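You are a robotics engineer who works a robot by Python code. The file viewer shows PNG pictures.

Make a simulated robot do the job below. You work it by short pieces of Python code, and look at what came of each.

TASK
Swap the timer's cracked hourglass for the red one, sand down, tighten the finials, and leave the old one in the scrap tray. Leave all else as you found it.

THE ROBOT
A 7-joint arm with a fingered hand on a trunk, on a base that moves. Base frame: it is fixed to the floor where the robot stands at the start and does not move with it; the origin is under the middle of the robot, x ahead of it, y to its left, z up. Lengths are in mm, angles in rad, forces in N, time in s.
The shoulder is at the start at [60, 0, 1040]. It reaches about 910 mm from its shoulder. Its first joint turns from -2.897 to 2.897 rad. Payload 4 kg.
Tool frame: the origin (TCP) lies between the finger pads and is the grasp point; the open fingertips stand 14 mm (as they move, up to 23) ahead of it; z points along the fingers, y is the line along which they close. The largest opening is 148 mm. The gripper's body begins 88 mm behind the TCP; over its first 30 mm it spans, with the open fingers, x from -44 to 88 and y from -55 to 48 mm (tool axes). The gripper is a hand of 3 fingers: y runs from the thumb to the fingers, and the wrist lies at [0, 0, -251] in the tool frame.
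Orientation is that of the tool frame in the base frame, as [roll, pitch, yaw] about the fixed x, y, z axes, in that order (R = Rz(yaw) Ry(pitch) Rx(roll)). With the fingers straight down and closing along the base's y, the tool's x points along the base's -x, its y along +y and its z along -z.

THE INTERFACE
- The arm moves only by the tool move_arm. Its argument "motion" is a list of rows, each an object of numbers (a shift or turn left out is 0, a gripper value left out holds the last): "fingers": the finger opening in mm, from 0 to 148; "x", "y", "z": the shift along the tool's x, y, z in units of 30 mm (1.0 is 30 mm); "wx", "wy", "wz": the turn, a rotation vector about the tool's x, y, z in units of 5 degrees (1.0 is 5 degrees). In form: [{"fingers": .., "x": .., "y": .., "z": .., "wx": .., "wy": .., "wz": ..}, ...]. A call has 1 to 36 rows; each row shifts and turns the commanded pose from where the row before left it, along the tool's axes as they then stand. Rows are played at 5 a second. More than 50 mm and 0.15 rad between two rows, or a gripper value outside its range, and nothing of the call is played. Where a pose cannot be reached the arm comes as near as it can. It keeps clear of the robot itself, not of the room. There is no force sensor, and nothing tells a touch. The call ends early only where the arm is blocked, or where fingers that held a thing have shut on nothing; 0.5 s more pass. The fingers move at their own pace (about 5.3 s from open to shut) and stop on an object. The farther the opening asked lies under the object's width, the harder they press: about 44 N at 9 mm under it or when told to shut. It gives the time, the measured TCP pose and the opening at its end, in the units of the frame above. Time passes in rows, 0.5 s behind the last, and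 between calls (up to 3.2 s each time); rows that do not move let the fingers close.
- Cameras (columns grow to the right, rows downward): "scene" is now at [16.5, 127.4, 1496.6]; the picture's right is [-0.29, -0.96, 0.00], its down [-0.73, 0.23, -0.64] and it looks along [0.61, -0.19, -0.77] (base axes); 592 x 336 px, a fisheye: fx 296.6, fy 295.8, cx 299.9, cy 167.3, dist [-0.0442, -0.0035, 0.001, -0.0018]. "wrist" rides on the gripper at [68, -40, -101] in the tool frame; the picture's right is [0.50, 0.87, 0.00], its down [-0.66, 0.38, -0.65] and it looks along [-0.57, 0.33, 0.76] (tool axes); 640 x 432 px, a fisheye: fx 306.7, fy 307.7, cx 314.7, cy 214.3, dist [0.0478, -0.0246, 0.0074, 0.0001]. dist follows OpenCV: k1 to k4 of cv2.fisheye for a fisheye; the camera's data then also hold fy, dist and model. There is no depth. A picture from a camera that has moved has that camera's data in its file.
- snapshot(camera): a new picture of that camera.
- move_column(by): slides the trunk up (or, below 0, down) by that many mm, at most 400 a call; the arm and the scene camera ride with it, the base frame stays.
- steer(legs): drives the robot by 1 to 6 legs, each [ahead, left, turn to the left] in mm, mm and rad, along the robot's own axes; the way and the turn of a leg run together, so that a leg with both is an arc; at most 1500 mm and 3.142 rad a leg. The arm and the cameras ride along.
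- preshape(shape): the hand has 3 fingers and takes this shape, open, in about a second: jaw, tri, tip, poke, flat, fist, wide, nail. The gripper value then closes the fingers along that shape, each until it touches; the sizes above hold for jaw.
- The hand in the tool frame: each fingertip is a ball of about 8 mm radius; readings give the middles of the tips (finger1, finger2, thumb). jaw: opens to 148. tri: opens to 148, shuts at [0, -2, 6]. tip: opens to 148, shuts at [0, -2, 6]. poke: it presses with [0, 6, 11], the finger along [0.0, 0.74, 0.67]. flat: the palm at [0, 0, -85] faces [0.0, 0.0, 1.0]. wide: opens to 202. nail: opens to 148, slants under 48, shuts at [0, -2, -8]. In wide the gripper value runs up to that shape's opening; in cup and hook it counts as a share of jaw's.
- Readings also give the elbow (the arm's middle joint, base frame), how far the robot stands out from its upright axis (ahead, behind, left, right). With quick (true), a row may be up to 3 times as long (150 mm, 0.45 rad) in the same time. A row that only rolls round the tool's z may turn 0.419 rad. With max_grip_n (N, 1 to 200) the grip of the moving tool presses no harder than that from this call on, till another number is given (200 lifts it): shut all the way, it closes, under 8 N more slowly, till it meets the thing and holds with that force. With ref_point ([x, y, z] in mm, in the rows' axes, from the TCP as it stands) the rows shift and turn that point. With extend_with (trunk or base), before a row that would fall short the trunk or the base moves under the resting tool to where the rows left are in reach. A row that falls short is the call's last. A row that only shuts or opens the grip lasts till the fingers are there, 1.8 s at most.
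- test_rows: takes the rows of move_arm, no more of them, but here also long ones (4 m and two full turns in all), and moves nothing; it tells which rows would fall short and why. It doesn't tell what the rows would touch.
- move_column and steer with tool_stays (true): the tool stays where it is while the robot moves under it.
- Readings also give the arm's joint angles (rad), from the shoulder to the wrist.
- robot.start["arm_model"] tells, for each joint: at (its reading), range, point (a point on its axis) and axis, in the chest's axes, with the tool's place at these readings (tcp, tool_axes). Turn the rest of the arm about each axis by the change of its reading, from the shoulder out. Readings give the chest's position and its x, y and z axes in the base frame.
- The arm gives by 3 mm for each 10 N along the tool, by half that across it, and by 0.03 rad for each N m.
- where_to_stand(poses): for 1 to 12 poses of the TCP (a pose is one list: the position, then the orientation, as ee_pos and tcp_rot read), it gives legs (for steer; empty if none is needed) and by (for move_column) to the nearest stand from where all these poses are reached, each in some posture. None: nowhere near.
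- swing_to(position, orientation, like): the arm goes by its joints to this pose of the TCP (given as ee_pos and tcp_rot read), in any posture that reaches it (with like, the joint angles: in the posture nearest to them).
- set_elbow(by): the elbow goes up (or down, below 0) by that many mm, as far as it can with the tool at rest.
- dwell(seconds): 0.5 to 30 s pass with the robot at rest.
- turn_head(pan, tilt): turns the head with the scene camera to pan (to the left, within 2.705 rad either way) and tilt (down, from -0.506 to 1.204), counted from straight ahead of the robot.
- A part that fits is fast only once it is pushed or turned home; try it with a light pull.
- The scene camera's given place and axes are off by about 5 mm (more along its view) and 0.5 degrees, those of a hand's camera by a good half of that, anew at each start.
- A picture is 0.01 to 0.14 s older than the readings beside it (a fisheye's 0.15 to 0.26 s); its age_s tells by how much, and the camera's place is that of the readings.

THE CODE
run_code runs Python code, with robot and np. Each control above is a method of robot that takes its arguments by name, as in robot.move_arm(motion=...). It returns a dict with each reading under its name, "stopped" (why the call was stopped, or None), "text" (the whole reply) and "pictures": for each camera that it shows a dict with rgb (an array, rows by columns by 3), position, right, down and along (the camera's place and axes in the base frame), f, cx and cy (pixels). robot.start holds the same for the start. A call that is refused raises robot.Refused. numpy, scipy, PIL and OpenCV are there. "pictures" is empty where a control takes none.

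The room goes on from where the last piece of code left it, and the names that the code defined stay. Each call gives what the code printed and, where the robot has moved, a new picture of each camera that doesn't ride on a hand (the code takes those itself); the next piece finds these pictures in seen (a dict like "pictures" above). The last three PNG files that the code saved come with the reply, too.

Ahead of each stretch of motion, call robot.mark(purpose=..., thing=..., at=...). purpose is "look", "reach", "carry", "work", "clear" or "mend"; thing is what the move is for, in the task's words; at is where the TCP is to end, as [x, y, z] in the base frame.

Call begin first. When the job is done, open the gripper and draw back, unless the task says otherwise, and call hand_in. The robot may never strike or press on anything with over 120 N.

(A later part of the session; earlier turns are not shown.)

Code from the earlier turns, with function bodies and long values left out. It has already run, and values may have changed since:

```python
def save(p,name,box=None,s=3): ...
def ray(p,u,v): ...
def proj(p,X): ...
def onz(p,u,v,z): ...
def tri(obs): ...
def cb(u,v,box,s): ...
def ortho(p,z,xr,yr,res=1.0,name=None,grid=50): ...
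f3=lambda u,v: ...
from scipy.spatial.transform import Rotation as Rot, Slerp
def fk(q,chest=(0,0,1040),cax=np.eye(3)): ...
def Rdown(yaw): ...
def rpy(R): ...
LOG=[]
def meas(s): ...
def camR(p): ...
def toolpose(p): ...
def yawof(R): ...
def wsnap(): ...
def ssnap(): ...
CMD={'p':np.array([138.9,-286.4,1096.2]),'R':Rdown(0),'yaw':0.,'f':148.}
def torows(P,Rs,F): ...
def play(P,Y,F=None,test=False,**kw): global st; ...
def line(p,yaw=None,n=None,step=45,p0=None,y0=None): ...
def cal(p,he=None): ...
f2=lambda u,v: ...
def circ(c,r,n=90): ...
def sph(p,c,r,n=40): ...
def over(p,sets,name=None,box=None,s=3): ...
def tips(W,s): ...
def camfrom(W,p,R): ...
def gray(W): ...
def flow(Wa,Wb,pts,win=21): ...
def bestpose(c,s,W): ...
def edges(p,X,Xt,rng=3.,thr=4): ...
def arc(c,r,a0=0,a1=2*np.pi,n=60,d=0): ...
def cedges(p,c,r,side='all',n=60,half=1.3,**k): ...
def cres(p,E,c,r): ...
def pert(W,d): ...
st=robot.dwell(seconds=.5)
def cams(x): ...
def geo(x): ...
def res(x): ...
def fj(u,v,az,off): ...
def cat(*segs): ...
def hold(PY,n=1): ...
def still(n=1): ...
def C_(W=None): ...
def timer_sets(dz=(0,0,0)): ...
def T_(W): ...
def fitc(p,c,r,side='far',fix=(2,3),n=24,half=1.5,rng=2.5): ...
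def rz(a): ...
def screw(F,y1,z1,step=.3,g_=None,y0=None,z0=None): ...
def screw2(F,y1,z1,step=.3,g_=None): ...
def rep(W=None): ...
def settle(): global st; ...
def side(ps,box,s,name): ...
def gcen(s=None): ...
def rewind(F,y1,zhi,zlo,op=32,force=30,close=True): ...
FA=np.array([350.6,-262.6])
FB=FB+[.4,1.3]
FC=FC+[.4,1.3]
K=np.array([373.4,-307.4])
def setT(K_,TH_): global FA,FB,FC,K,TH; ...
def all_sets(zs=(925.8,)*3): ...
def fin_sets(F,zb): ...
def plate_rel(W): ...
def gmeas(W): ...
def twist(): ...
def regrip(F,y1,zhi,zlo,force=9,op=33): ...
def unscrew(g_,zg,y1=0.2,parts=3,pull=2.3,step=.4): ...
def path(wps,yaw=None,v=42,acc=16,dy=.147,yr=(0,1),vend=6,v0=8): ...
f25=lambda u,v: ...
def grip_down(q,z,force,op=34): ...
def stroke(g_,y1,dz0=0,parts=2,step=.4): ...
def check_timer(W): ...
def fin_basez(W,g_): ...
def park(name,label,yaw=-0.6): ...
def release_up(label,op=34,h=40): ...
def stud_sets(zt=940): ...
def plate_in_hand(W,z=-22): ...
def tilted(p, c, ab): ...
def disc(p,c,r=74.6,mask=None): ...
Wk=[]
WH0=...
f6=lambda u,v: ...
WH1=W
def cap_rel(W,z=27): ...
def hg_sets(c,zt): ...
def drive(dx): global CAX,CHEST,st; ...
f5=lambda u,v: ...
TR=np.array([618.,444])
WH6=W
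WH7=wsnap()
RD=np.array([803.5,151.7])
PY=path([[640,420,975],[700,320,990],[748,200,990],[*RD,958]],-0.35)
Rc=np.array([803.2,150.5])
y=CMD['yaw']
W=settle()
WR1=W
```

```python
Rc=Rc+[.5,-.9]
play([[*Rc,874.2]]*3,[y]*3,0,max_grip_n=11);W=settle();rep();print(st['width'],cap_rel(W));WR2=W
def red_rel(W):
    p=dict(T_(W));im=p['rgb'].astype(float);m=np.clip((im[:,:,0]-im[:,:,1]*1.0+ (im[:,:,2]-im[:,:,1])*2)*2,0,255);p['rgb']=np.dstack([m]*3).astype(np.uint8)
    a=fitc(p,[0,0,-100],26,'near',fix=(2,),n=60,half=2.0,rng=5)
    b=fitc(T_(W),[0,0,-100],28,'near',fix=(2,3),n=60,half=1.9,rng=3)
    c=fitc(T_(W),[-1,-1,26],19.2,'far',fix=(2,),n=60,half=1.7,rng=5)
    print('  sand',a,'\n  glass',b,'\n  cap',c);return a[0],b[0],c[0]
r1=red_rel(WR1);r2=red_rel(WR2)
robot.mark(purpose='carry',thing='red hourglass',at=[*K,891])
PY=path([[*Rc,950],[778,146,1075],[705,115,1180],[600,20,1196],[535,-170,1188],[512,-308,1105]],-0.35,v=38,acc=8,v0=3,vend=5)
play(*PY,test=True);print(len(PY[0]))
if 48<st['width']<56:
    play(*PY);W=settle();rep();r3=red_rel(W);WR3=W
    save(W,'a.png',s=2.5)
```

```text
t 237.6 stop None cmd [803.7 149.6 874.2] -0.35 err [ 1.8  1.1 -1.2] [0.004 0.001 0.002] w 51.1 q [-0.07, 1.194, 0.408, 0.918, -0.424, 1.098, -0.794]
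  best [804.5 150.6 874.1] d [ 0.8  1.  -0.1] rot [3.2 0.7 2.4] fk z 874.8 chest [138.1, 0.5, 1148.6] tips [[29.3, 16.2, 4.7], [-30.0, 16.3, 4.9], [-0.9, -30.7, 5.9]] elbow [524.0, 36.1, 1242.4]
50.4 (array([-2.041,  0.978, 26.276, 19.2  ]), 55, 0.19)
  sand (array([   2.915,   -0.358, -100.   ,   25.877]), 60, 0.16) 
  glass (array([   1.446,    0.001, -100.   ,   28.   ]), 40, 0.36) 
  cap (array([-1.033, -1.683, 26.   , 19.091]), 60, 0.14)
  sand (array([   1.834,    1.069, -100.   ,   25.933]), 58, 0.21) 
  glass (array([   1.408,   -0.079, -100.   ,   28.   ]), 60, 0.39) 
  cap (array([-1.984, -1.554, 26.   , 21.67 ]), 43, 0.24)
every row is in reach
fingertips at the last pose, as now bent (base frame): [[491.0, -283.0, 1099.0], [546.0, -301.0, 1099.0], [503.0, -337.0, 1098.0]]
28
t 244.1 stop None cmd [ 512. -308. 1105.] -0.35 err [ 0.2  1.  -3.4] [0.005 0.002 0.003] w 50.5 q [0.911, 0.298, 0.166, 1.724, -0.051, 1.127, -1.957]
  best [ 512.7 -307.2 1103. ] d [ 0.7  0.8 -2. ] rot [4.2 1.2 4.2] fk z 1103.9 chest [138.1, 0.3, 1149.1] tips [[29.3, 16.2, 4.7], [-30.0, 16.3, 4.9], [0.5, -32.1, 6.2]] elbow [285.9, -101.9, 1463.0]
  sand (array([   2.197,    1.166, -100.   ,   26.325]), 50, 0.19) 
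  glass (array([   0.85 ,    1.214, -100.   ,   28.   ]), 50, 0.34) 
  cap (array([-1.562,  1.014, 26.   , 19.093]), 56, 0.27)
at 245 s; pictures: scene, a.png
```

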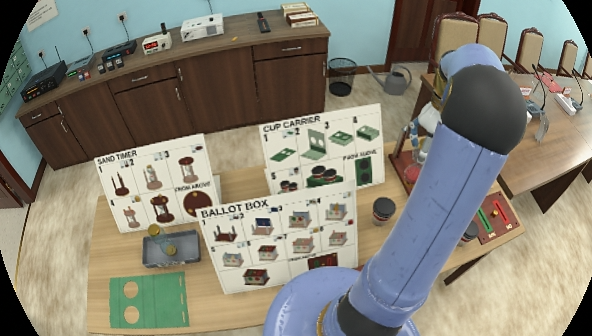

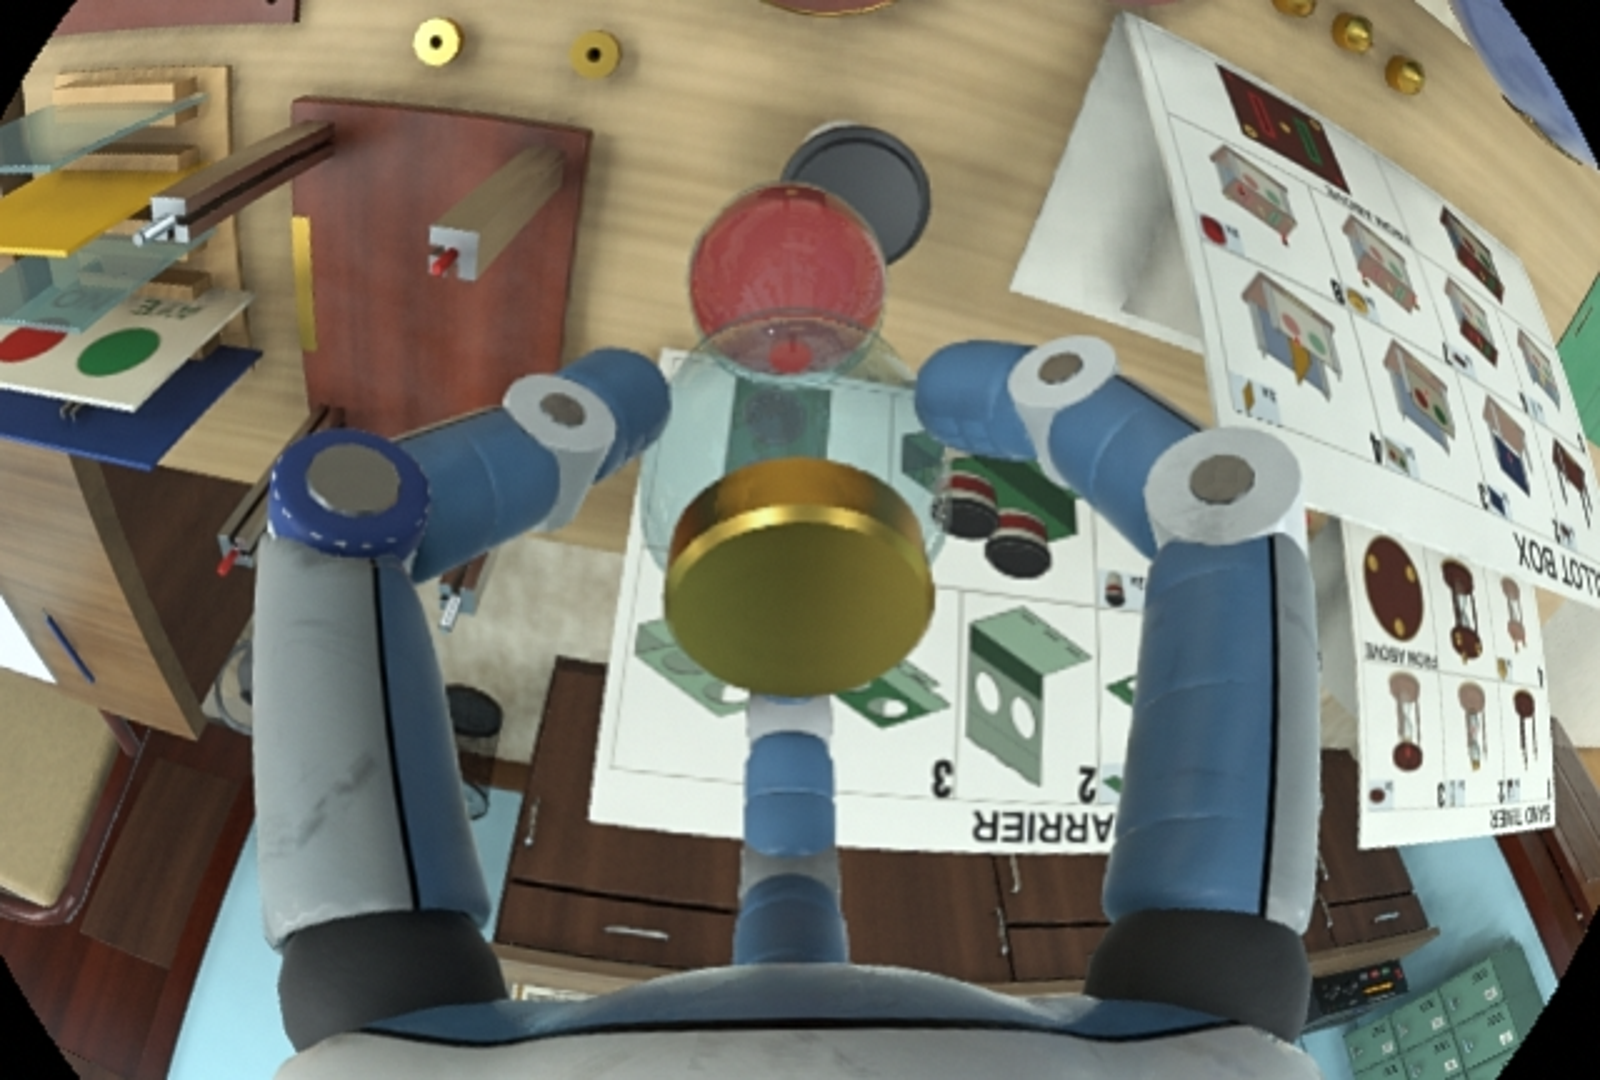

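```python
W=drive(-140);r4=red_rel(W);WR4=W
Cw=C_()
print(fitc(Cw,[*K,763],75,'far',n=100,half=2.0,rng=4))
over(Cw,[circ([*K,763],20.7,30),circ([*K,763],75,90)]+[circ([*F,937],3,12) for F in (FA,FB,FC)]+[circ([*F,913.8],10,20) for F in (FA,FB,FC)],'a.png',(190,0,450,200),6)
```

```text
clock: 245.9
ee_pos: [375.0, -307.2, 1102.5]
tcp_rot: [3.139, -0.003, 2.795]
width: 50.5
shape: jaw
fingertips: [[29.3, 16.2, 4.7], [-30.0, 16.3, 4.9], [0.5, -32.1, 6.2]]
joint angles: [0.911, 0.298, 0.166, 1.724, -0.051, 1.127, -1.957]
elbow: [145.9, -103.6, 1462.1]
trunk travel left (down, up): [-585.0, 5.0]
robot x, y, heading: [-0.2, -1.7, 0.002]
stands out: [447.0, 286.0, 318.0, 378.0]
chest position: [0.7, 0.3, 1149.8]
chest axes: [[1.0, 0.001, -0.0011], [-0.001, 1.0, 0.0001], [0.0011, -0.0001, 1.0]]
head pan, tilt: [-0.298, 0.873]
  best [ 374.5 -306.3 1103.3] d [ 0.1  0.7 -1.7] rot [3.8 1.1 2.9] fk z 1103.9 chest [-1.7, 0.1, 1149.7] tips [[29.3, 16.2, 4.7], [-30.0, 16.3, 4.9], [0.5, -32.1, 6.2]] elbow [145.9, -103.6, 1462.1]
  sand (array([   2.832,    1.705, -100.   ,   26.22 ]), 52, 0.31) 
  glass (array([   1.645,    0.046, -100.   ,   28.   ]), 54, 0.47) 
  cap (array([-1.767,  1.014, 26.   , 19.252]), 59, 0.2)
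(array([ 373.89 , -308.691,  763.   ,   75.   ]), 73, 0.2)
at 246 s; pictures: scene, a.png
```

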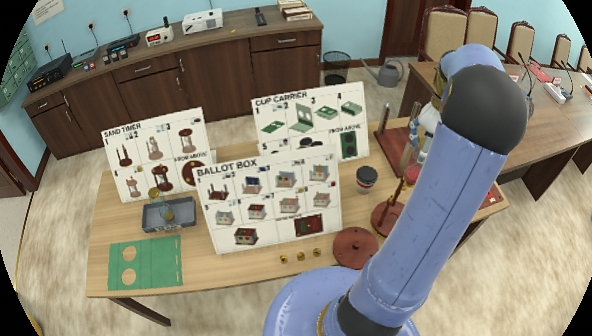

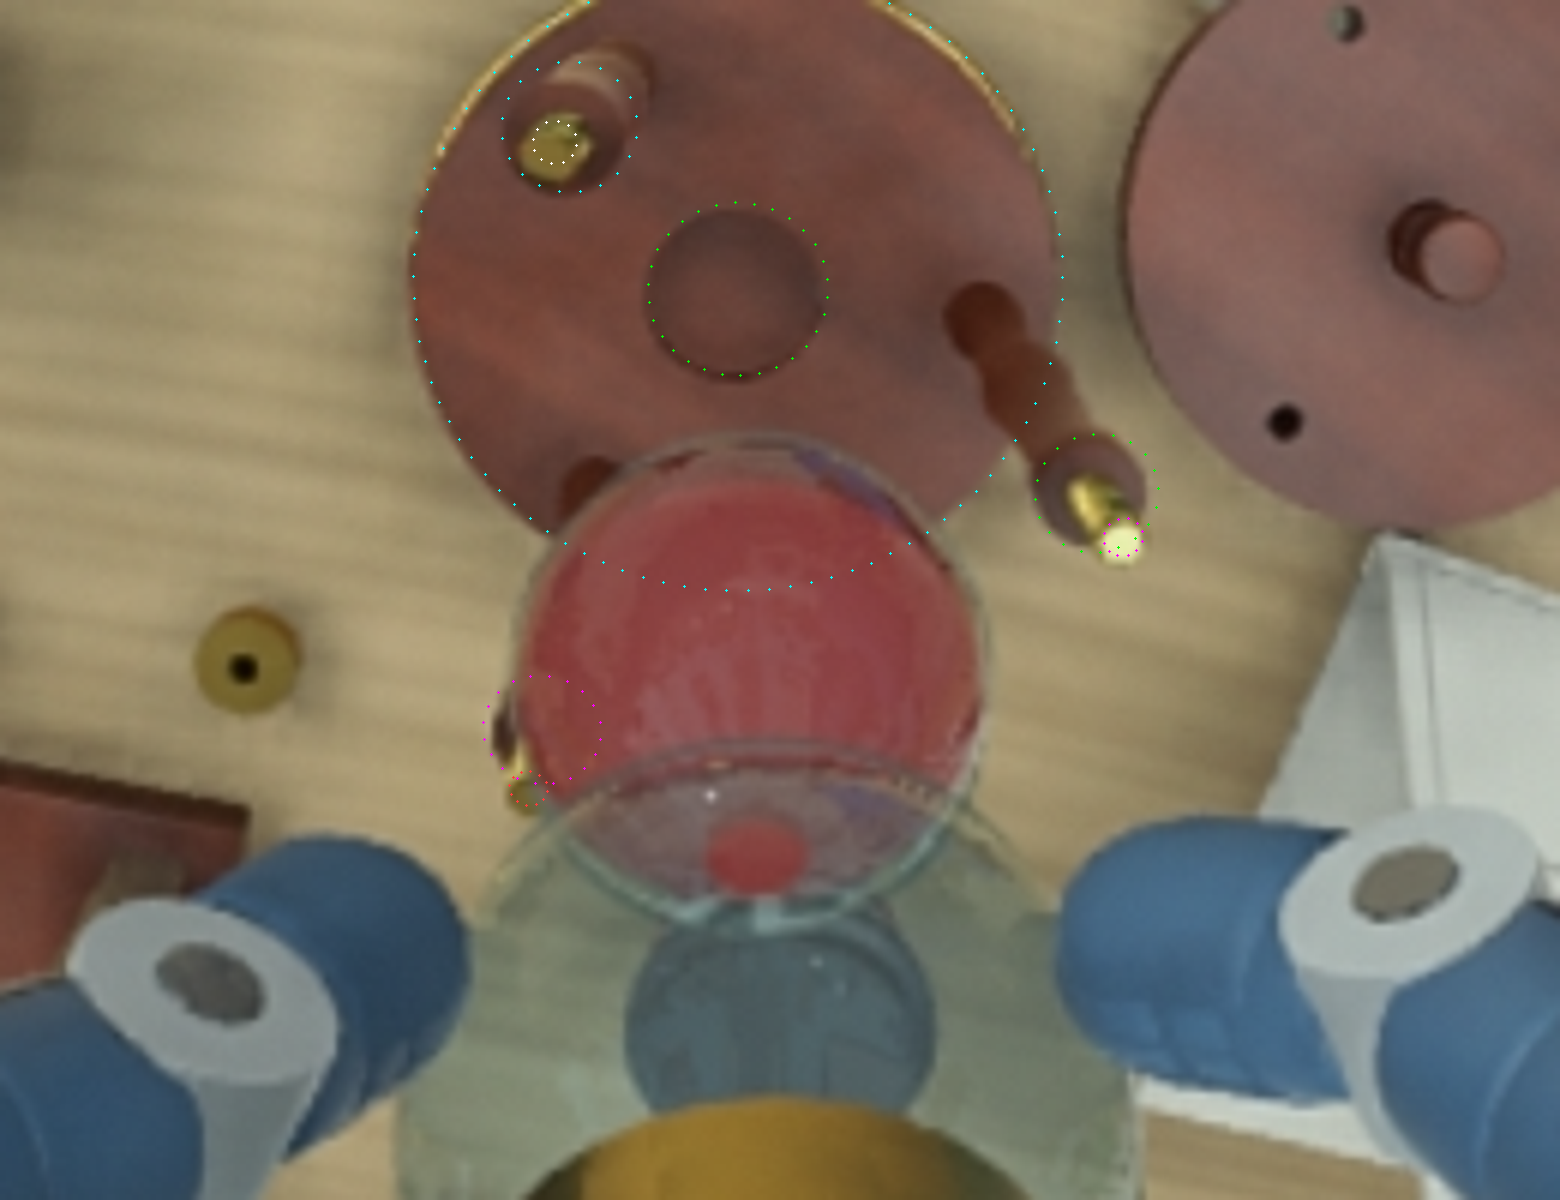

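```python
CHEST=np.array([-.3,0,1149.7]);CAX=np.eye(3)
q=np.array([372.6,-308.9])
play(*path([[*q,1060],[*q,905]],-0.35,v=36,acc=10,v0=8,vend=4));W=settle();rep();r5=red_rel(W);WR5=W
Cw=C_()
print(fitc(Cw,[*K,763],75,'near',n=100,half=2.0,rng=3),fitc(Cw,[*K,741],77,'near',fix=(2,),n=60,half=1.0,rng=3))
print([fitc(Cw,[*F,913.8],9.3,'far',n=30,half=2.2,rng=3) for F in (FA,FB,FC)],FA,FB,FC)
over(Cw,[circ([*K,763],20.7,30),circ([*K,763],75,90)]+[circ([*F,937],3,12) for F in (FA,FB,FC)]+[circ([*F,913.8],9.3,20) for F in (FA,FB,FC)],'a.png',(170,0,490,370),4)
```

```text
t 248.6 stop None cmd [ 372.6 -308.9  905. ] -0.35 err [-2.   1.9 -3.3] [0.005 0.003 0.005] w 50.5 q [0.876, 0.632, 0.12, 1.92, -0.12, 0.602, -1.904]
  best [ 371.3 -307.   902.7] d [-1.3  1.9 -2.3] rot [4.3 1.4 2.6] fk z 903.1 chest [-1.3, -0.0, 1149.7] tips [[29.3, 16.2, 4.7], [-28.9, 15.8, 4.7], [0.5, -32.1, 6.2]] elbow [208.9, -169.2, 1399.8]
  sand (array([   0.709,    0.542, -100.   ,   26.675]), 57, 0.3) 
  glass (array([  -0.198,    0.182, -100.   ,   28.   ]), 47, 0.32) 
  cap (array([-1.408,  0.744, 26.   , 19.085]), 57, 0.29)
(array([ 373.128, -308.273,  763.   ,   75.   ]), 67, 0.7) (array([ 378.106, -306.555,  741.   ,   80.089]), 42, 0.18)
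[(array([ 368.69 , -249.527,  913.8  ,    9.3  ]), 9, 0.44), (array([ 325.062, -340.716,  913.8  ,    9.3  ]), 17, 0.47), (array([ 425.649, -332.871,  913.8  ,    9.3  ]), 12, 0.41)] [ 367.671 -250.347] [ 325.908 -341.141] [ 425.42  -331.912]
at 249 s; pictures: scene, a.png
```

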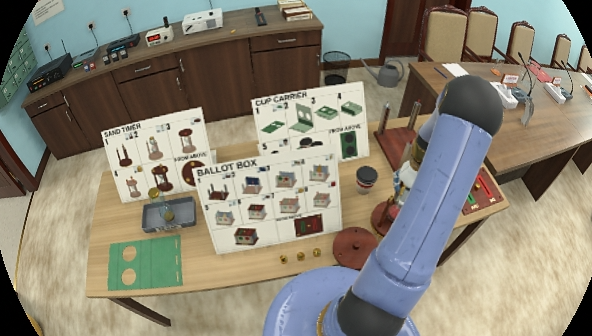

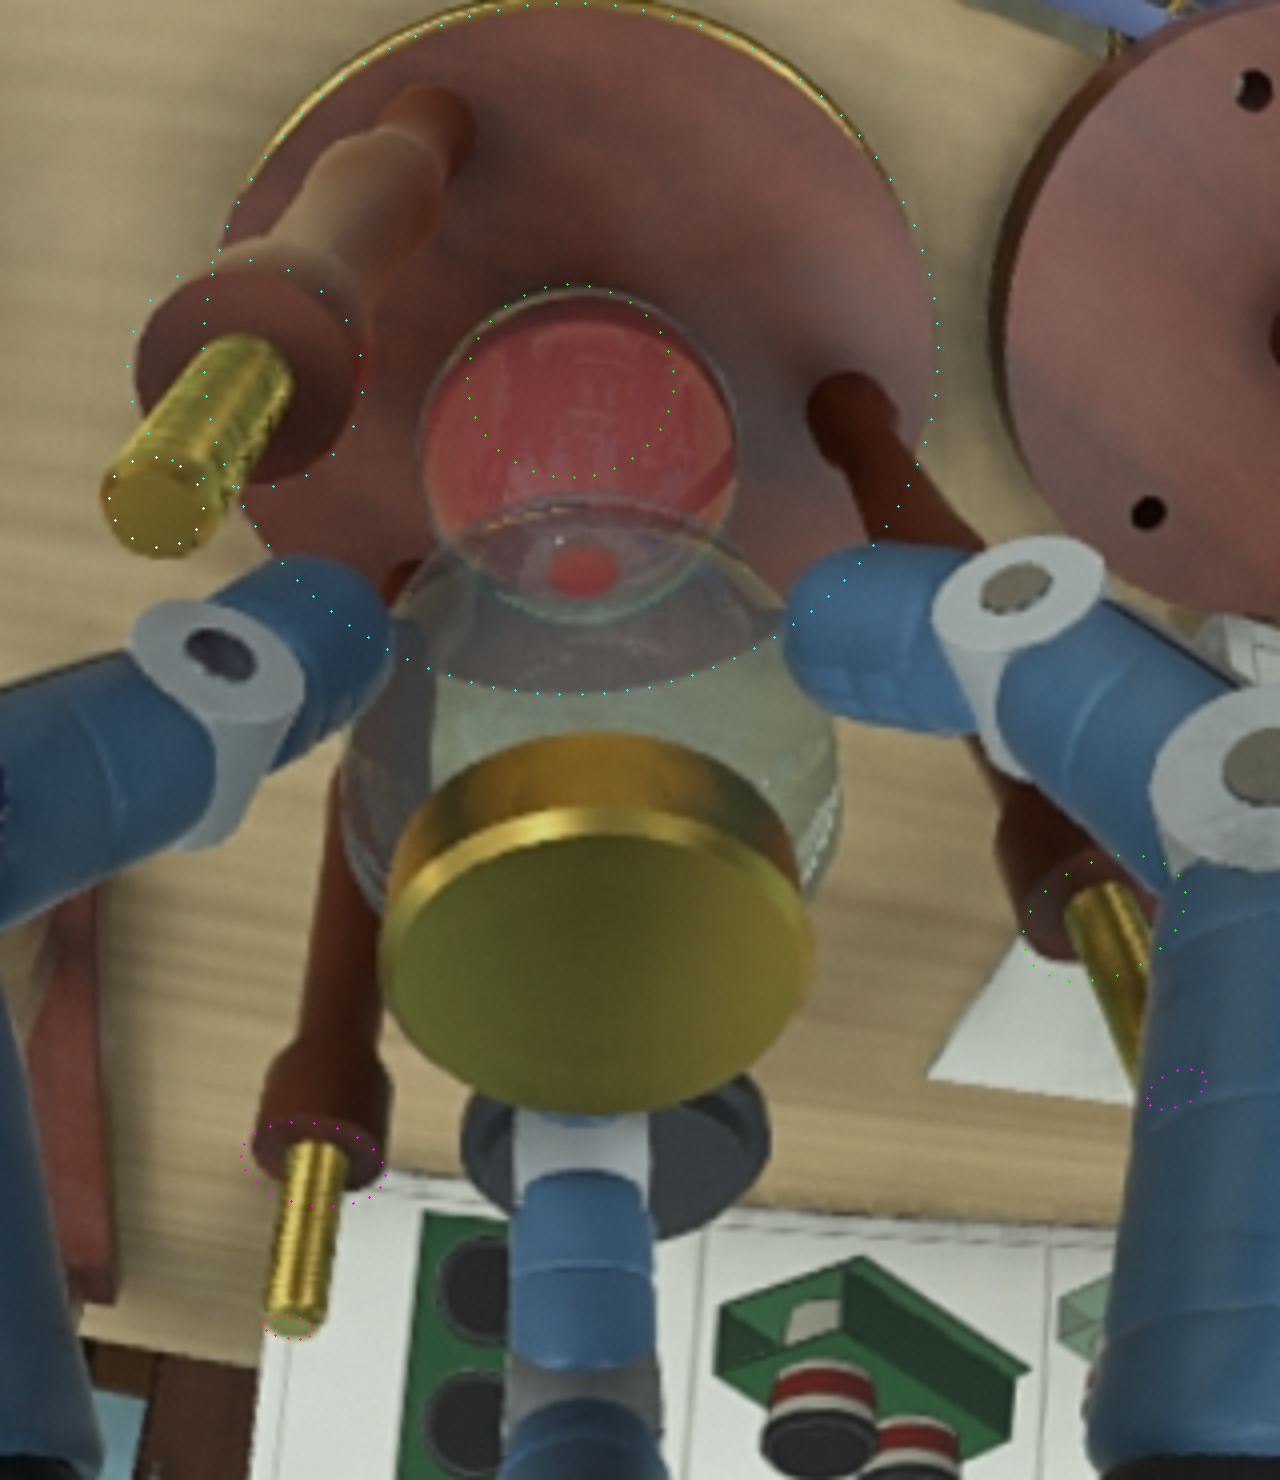

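```python
p,R=bestpose(*LOG[-1]);CMD['p']=p.copy()
q=p[:2]+[1.7,-1.5];y=CMD['yaw']
play([[*q,z] for z in (901,899,897,895,893)],[y]*5);W=settle();d=rep();r6=red_rel(W);WR6=W
side([WR5,W],(220,0,420,300),4,'a.png')
```

```text
t 250.4 stop None cmd [ 373.  -308.5  893. ] -0.35 err [ 0.6  0.3 -1.5] [0.004 0.    0.004] w 50.8 q [0.873, 0.658, 0.117, 1.909, -0.126, 0.585, -1.901]
  best [ 372.7 -308.5  892.5] d [-0.3  0.  -0.5] rot [4.6 1.8 4.3] fk z 892.7 chest [-1.3, -0.0, 1149.7] tips [[29.3, 16.2, 4.7], [-28.9, 15.8, 4.7], [0.5, -32.1, 6.2]] elbow [214.4, -180.5, 1395.3]
  sand (array([   1.524,    0.851, -100.   ,   26.843]), 50, 0.28) 
  glass (array([   1.449,    0.058, -100.   ,   28.   ]), 53, 0.4) 
  cap (array([-0.987,  0.867, 26.   , 18.924]), 57, 0.31)
at 251 s; pictures: scene, a.png
```

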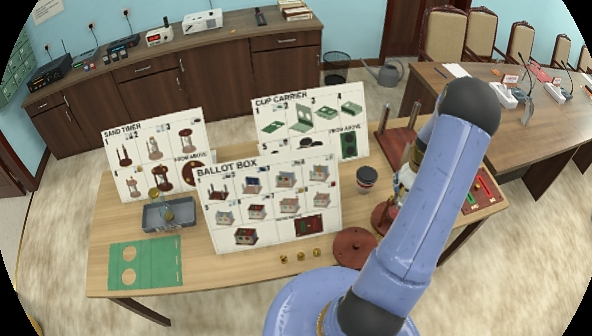

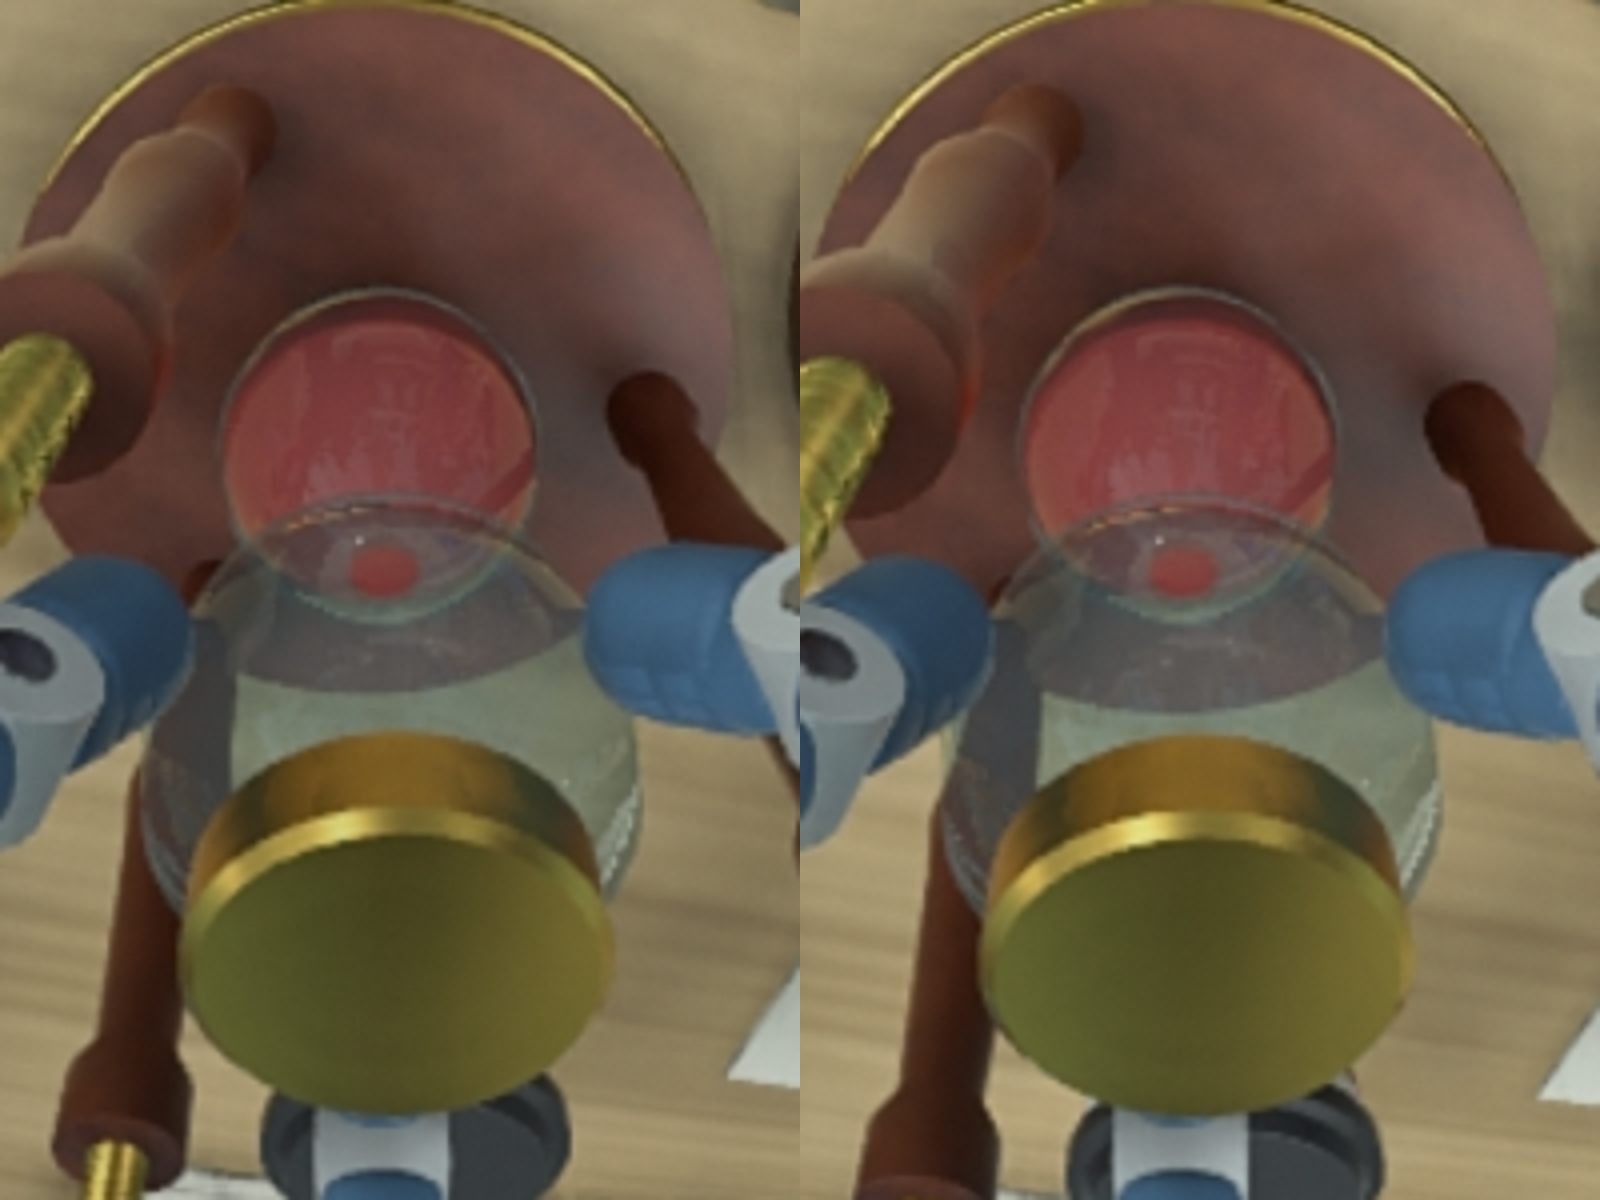

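```python
robot.mark(purpose='work',thing='red hourglass (seat in socket)',at=[*q,891])
play([[*q,z] for z in (891,889.3,888)],[y]*3);W=settle();d=rep();r7=red_rel(W);WR7=W
print(cap_rel(W),fitc(C_(W),[*K,918],19.2,'far',fix=(3,),n=60,half=2.2,rng=6),'old seated:',fitc(C_(WH1),[*K,918],19.2,'far',fix=(3,),n=60,half=2.2,rng=6))
side([WR6,W],(170,0,470,370),3,'a.png')
```

```text
t 251.7 stop None cmd [ 373.  -308.5  888. ] -0.35 err [ 0.6 -0.   2.3] [0.005 0.002 0.004] w 50.8 q [0.871, 0.665, 0.117, 1.906, -0.126, 0.581, -1.899]
  best [ 373.7 -309.1  890.5] d [ 0.7 -0.6  2.5] rot [4.6 0.8 3.4] fk z 890.6 chest [-1.7, 0.3, 1149.7] tips [[29.3, 16.2, 4.7], [-28.9, 15.8, 4.7], [0.5, -32.1, 6.2]] elbow [213.8, -179.9, 1388.7]
  sand (array([   1.44 ,    1.413, -100.   ,   26.975]), 47, 0.29) 
  glass (array([   1.094,    0.458, -100.   ,   28.   ]), 54, 0.49) 
  cap (array([-0.649,  1.007, 26.   , 19.18 ]), 52, 0.3)
(array([-2.149,  0.399, 27.138, 19.2  ]), 55, 0.27) (array([ 371.849, -308.158,  917.635,   19.2  ]), 54, 0.24) old seated: (array([ 370.676, -309.005,  917.927,   19.2  ]), 50, 0.19)
at 252 s; pictures: scene, a.png
```

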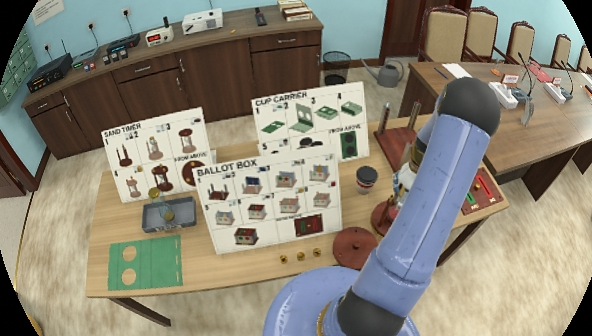

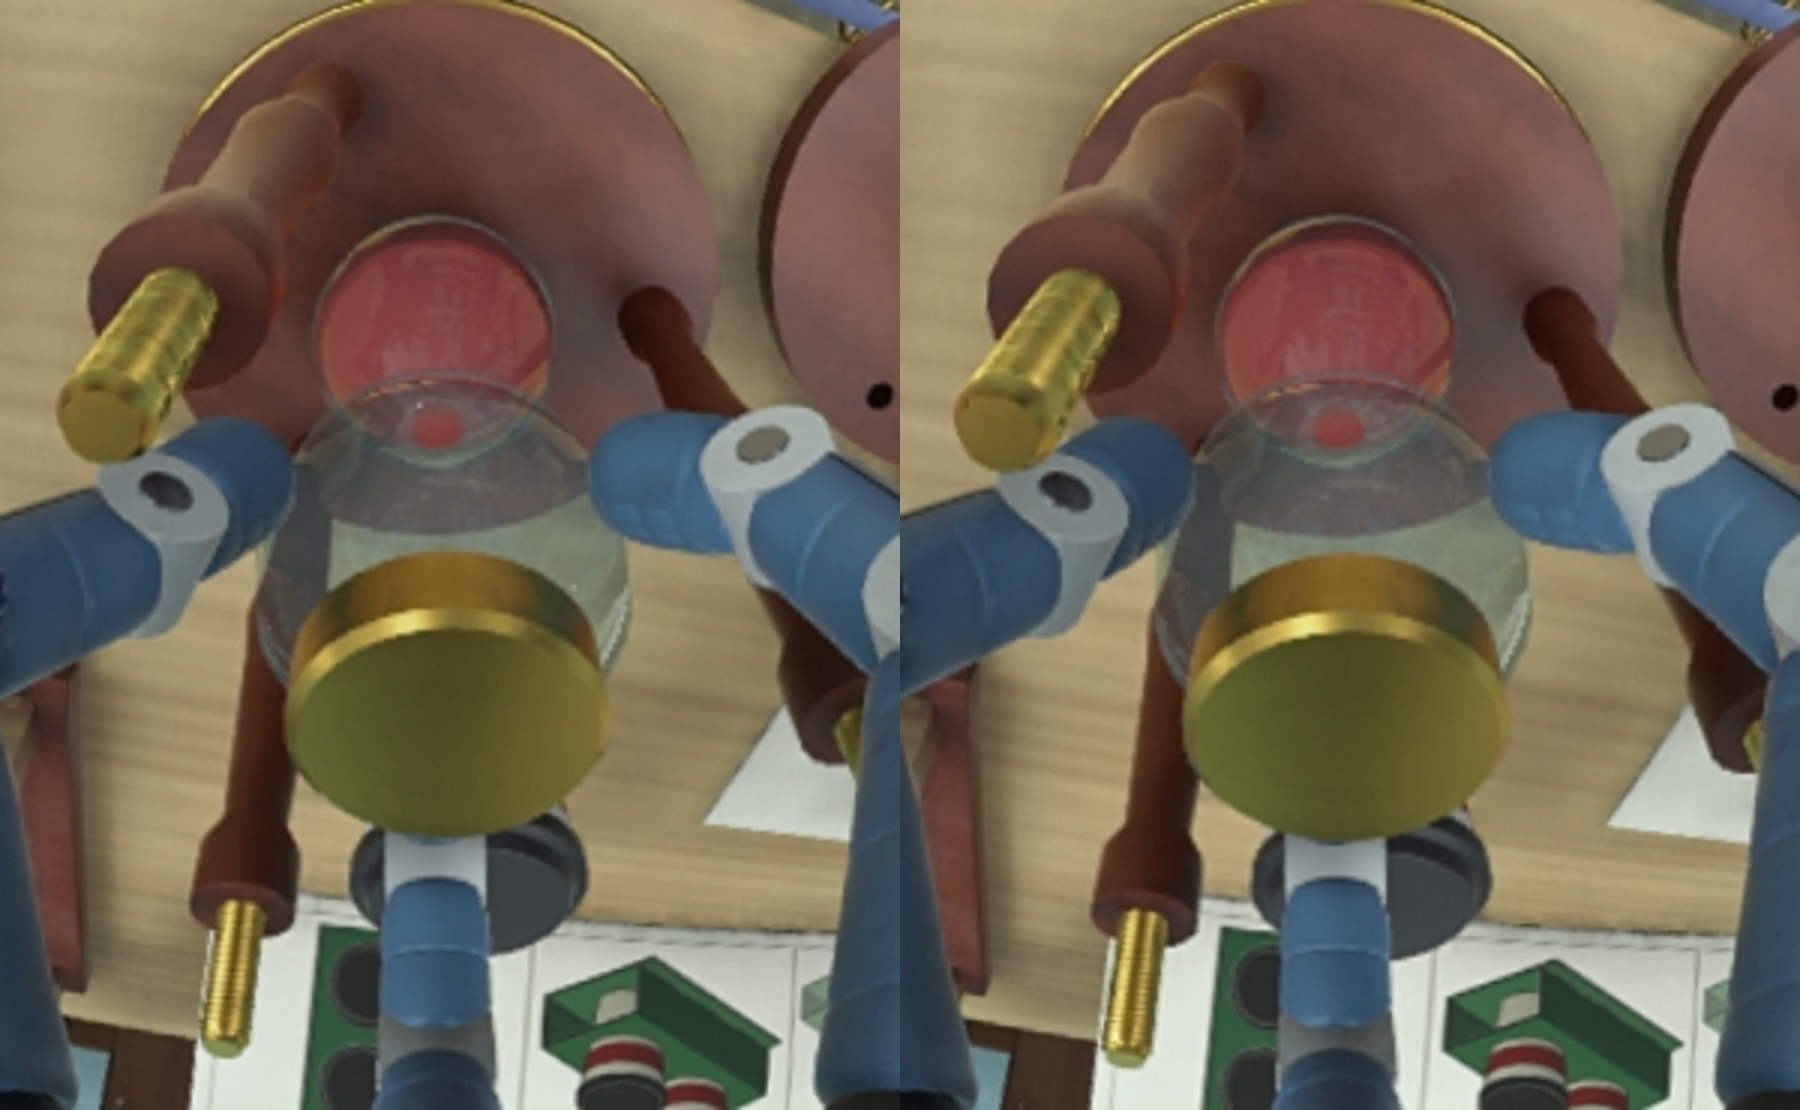

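```python
robot.mark(purpose='clear',thing='red hourglass',at=[*K,972])
q2=np.array([372.8,-308.0])
CMD['R']=Rot.from_rotvec([.003,.0013,.003]).as_matrix()@CMD['R']
play([[*q,890.7]]*3+[[*q2,z] for z in (897,912,934,954,967,972)],[y]*4+[y+.09,y+.2,y+.31,y+.4,.09],67);W=settle();rep();WR8=W
Cw=C_()
for W_ in (WH0,W):
    c=C_(W_);sb=fitc(c,[*FB,937],3.3,'far',n=20,half=2.0,rng=3)
    print(fitc(c,[*K,917],19.2,'far',n=60,half=2.2,rng=4),sb)
side([WH0,W],(210,0,420,220),4.2,'a.png')
```

```text
t 254.3 stop None cmd [ 372.8 -308.   972. ] 0.09 err [ 2.6 -0.4  0.6] [-0.005 -0.004 -0.001] w 66.8 q [0.99, 0.494, 0.265, 1.895, -0.18, 0.77, -2.285]
  best [ 374.  -308.2  972.3] d [ 1.2 -0.2  0.3] rot [-3.  -3.1 -2.3] fk z 972.4 chest [-1.4, 0.1, 1149.7] tips [[35.3, 19.1, 7.3], [-35.5, 20.0, 5.9], [-0.2, -40.9, 6.4]] elbow [173.6, -151.6, 1430.5]
(array([ 372.699, -309.12 ,  917.   ,   19.2  ]), 60, 0.19) (array([ 326.658, -341.363,  937.   ,    3.3  ]), 16, 0.16)
(array([ 373.957, -309.038,  917.   ,   19.2  ]), 60, 0.18) (array([ 327.573, -341.214,  937.   ,    3.3  ]), 17, 0.33)
at 255 s; pictures: scene, a.png
```

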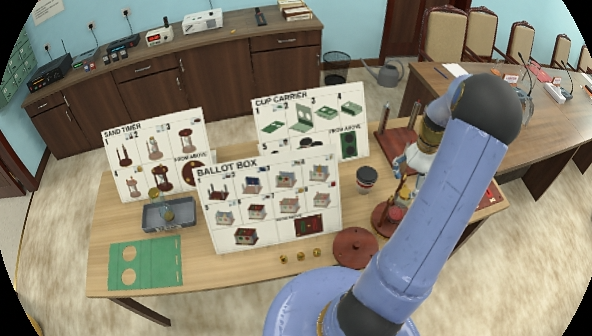

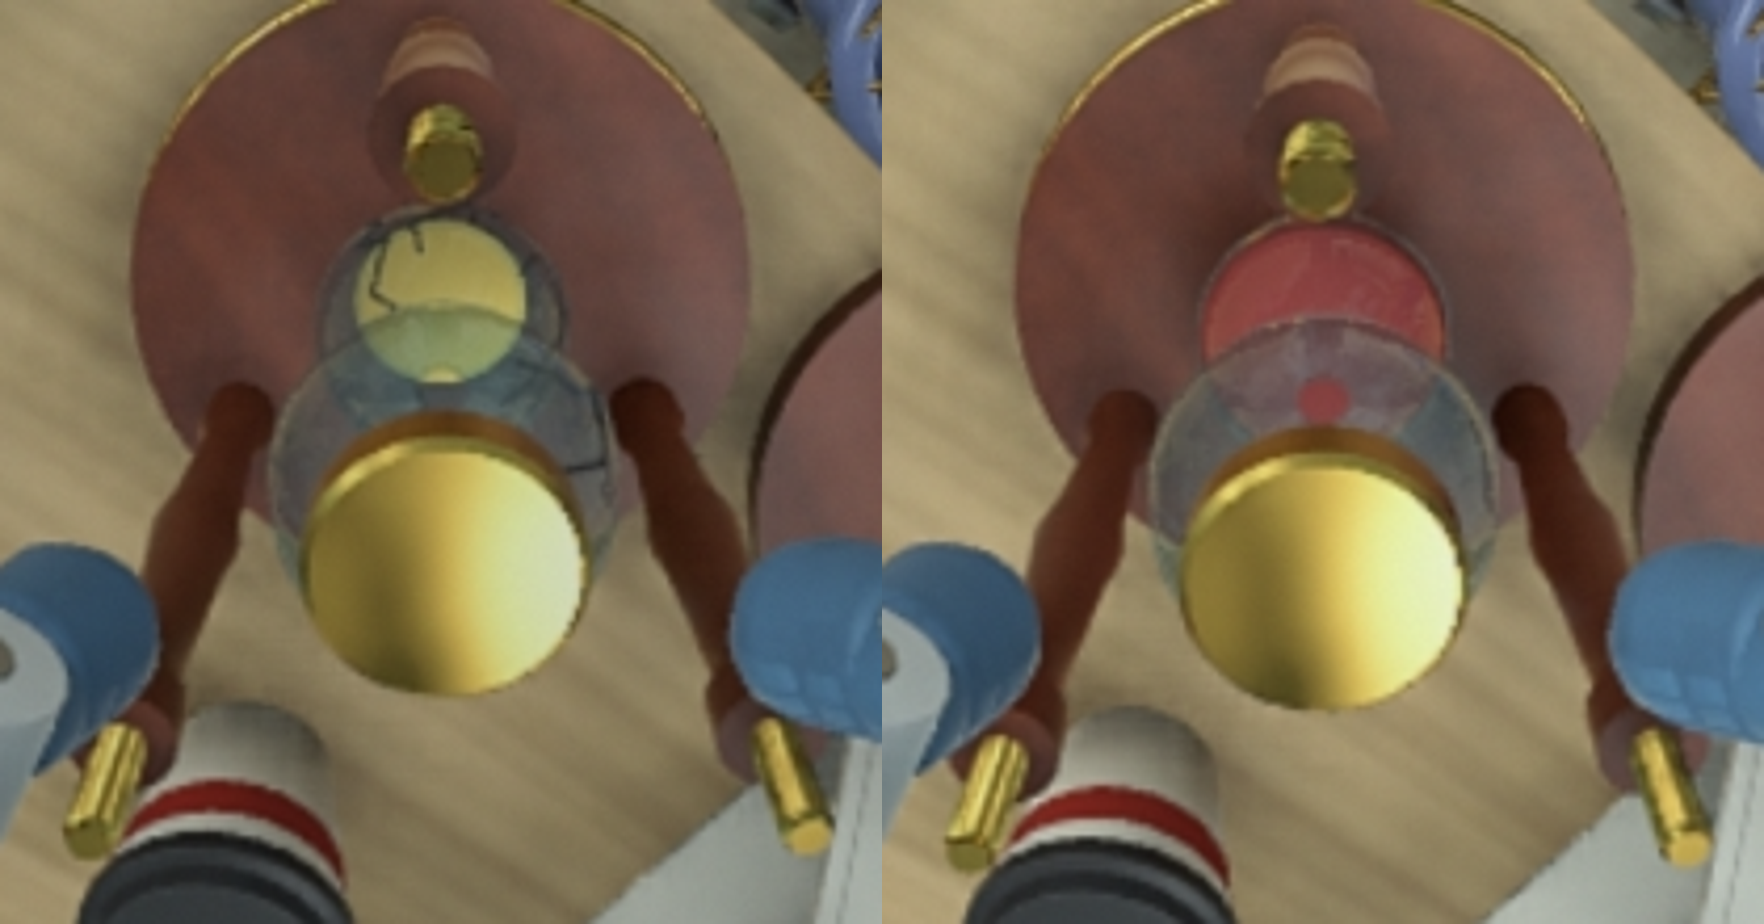

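```python
PL=np.array([324.,-145.]);robot.mark(purpose='reach',thing="timer's top plate (knob)",at=[*PL,770])
PY=path([[352,-235,982],[326,-152,962],[*PL,890],[*PL,800]])
play(*PY,34);W=settle();rep()
dd=disc(T_(W),[0,0,-47]);print(dd)
off=rz(.09)@dd[0][:2];q=PL+off;y=.09
if np.linalg.norm(off)<5:
    play([[*q,z] for z in (788,776,771,770)],[y]*4);W=settle();rep();print(disc(T_(W),[0,0,-17]))
over(T_(W),[circ([0,0,-17],74.6),circ([0,0,6.3],10,24)],'a.png',(130,0,500,300),3)
```

```text
t 257.4 stop None cmd [ 324. -145.  800.] 0.09 err [ 1.2 -1.1 -1.9] [ 0.004  0.001 -0.003] w 33.5 q [0.532, 0.747, 0.028, 2.361, -0.398, 0.04, -1.772]
  best [ 324.4 -145.9  799.7] d [ 0.4 -0.9 -0.3] rot [ 3.1  0.1 -4.4] fk z 800.0 chest [-1.4, 0.2, 1149.7] tips [[21.3, 11.9, 5.6], [-21.1, 12.5, 6.7], [0.2, -25.2, 5.6]] elbow [279.0, -127.7, 1372.6]
(array([ -1.06,  -1.15, -47.  ]), array([-9.3, -0.6]), 171, 0.1)
t 259.1 stop None cmd [ 323.  -146.2  770. ] 0.09 err [ 1.3 -1.1  0.1] [ 0.004 -0.001 -0.004] w 33.5 q [0.499, 0.846, -0.012, 2.327, -0.403, -0.033, -1.763]
  best [ 323.9 -147.1  770.5] d [ 0.8 -0.8  0.5] rot [ 3.8 -0.7 -4. ] fk z 770.7 chest [-1.4, 0.2, 1149.7] tips [[21.3, 11.9, 5.6], [-21.1, 12.5, 6.7], [0.2, -25.2, 5.6]] elbow [299.1, -132.2, 1346.6]
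(array([  0.08,   0.9 , -17.58]), array([-8.4,  0.3]), 183, 0.11)
at 260 s; pictures: scene, a.png
```

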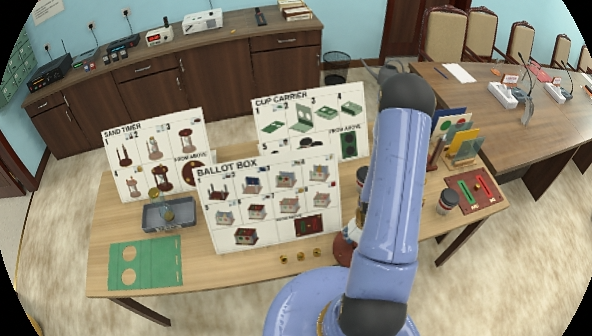

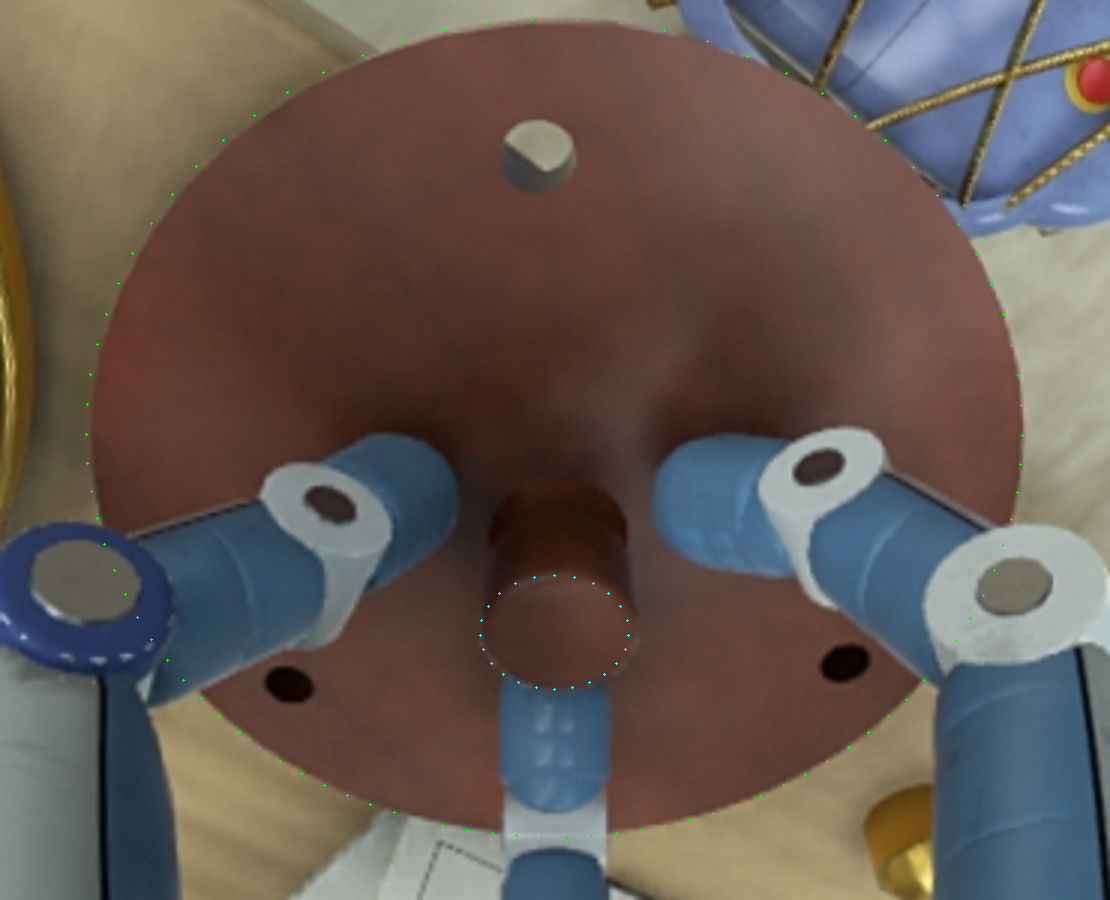

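```python
q=q+[0,.8]
play([[*q,769.6]]*3,[y]*3,[34,0,0],max_grip_n=14);W=settle();rep();print(twist(),disc(T_(W),[0,0,-17]))
robot.mark(purpose='carry',thing="timer's top plate",at=[*K,942])
Kc=np.array([372.8,-307.8])
PY=path([[322.5,-145,800],[321,-143,900],[326,-152,975],[352,-235,994],[*Kc,988],[*Kc,973]],0.115,v=32,acc=8,v0=4,vend=4)
play(*PY);W=settle();rep();dd=disc(T_(W),[0,0,-17]);print(twist(),dd);WK5=W
side([Wk[0],Wk[1],W],(285,20,340,80),10,'a.png');save(W,'b.png',(130,0,500,300),3)
```

```text
t 261.2 stop None cmd [ 323.  -145.4  769.6] 0.09 err [ 1.3 -0.1 -1. ] [ 0.002  0.002 -0.003] w 17.1 q [0.494, 0.848, -0.014, 2.327, -0.4, -0.035, -1.761]
  best [ 324.  -146.   769.4] d [ 1.  -0.6 -0.2] rot [ 3.   0.2 -3.5] fk z 770.1 chest [-1.3, 0.1, 1149.7] tips [[14.2, 9.5, 6.2], [-13.0, 9.6, 5.0], [-0.1, -14.6, 6.1]] elbow [301.6, -131.7, 1345.7]
[ 1. -1. -2.] (array([  0.02,   1.45, -17.01]), array([-8.2,  0. ]), 174, 0.1)
t 265.6 stop None cmd [ 372.8 -307.8  973. ] 0.115 err [ 1.1 -0.9 -0.1] [-0.003 -0.002  0.002] w 16.3 q [1.011, 0.497, 0.29, 1.89, -0.195, 0.778, -2.3]
  best [ 373.1 -309.1  972.8] d [ 0.3 -1.3 -0.2] rot [ 1.8 -0.  -1. ] fk z 973.2 chest [-1.4, 0.1, 1149.4] tips [[14.2, 9.5, 6.2], [-13.9, 8.3, 5.4], [-0.1, -14.6, 6.1]] elbow [169.6, -156.6, 1427.1]
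[ 1.  4. -2.] (array([  0.42,   1.28, -16.94]), array([ 18.7, -29.8]), 172, 0.12)
at 266 s; pictures: scene, a.png, b.png
```

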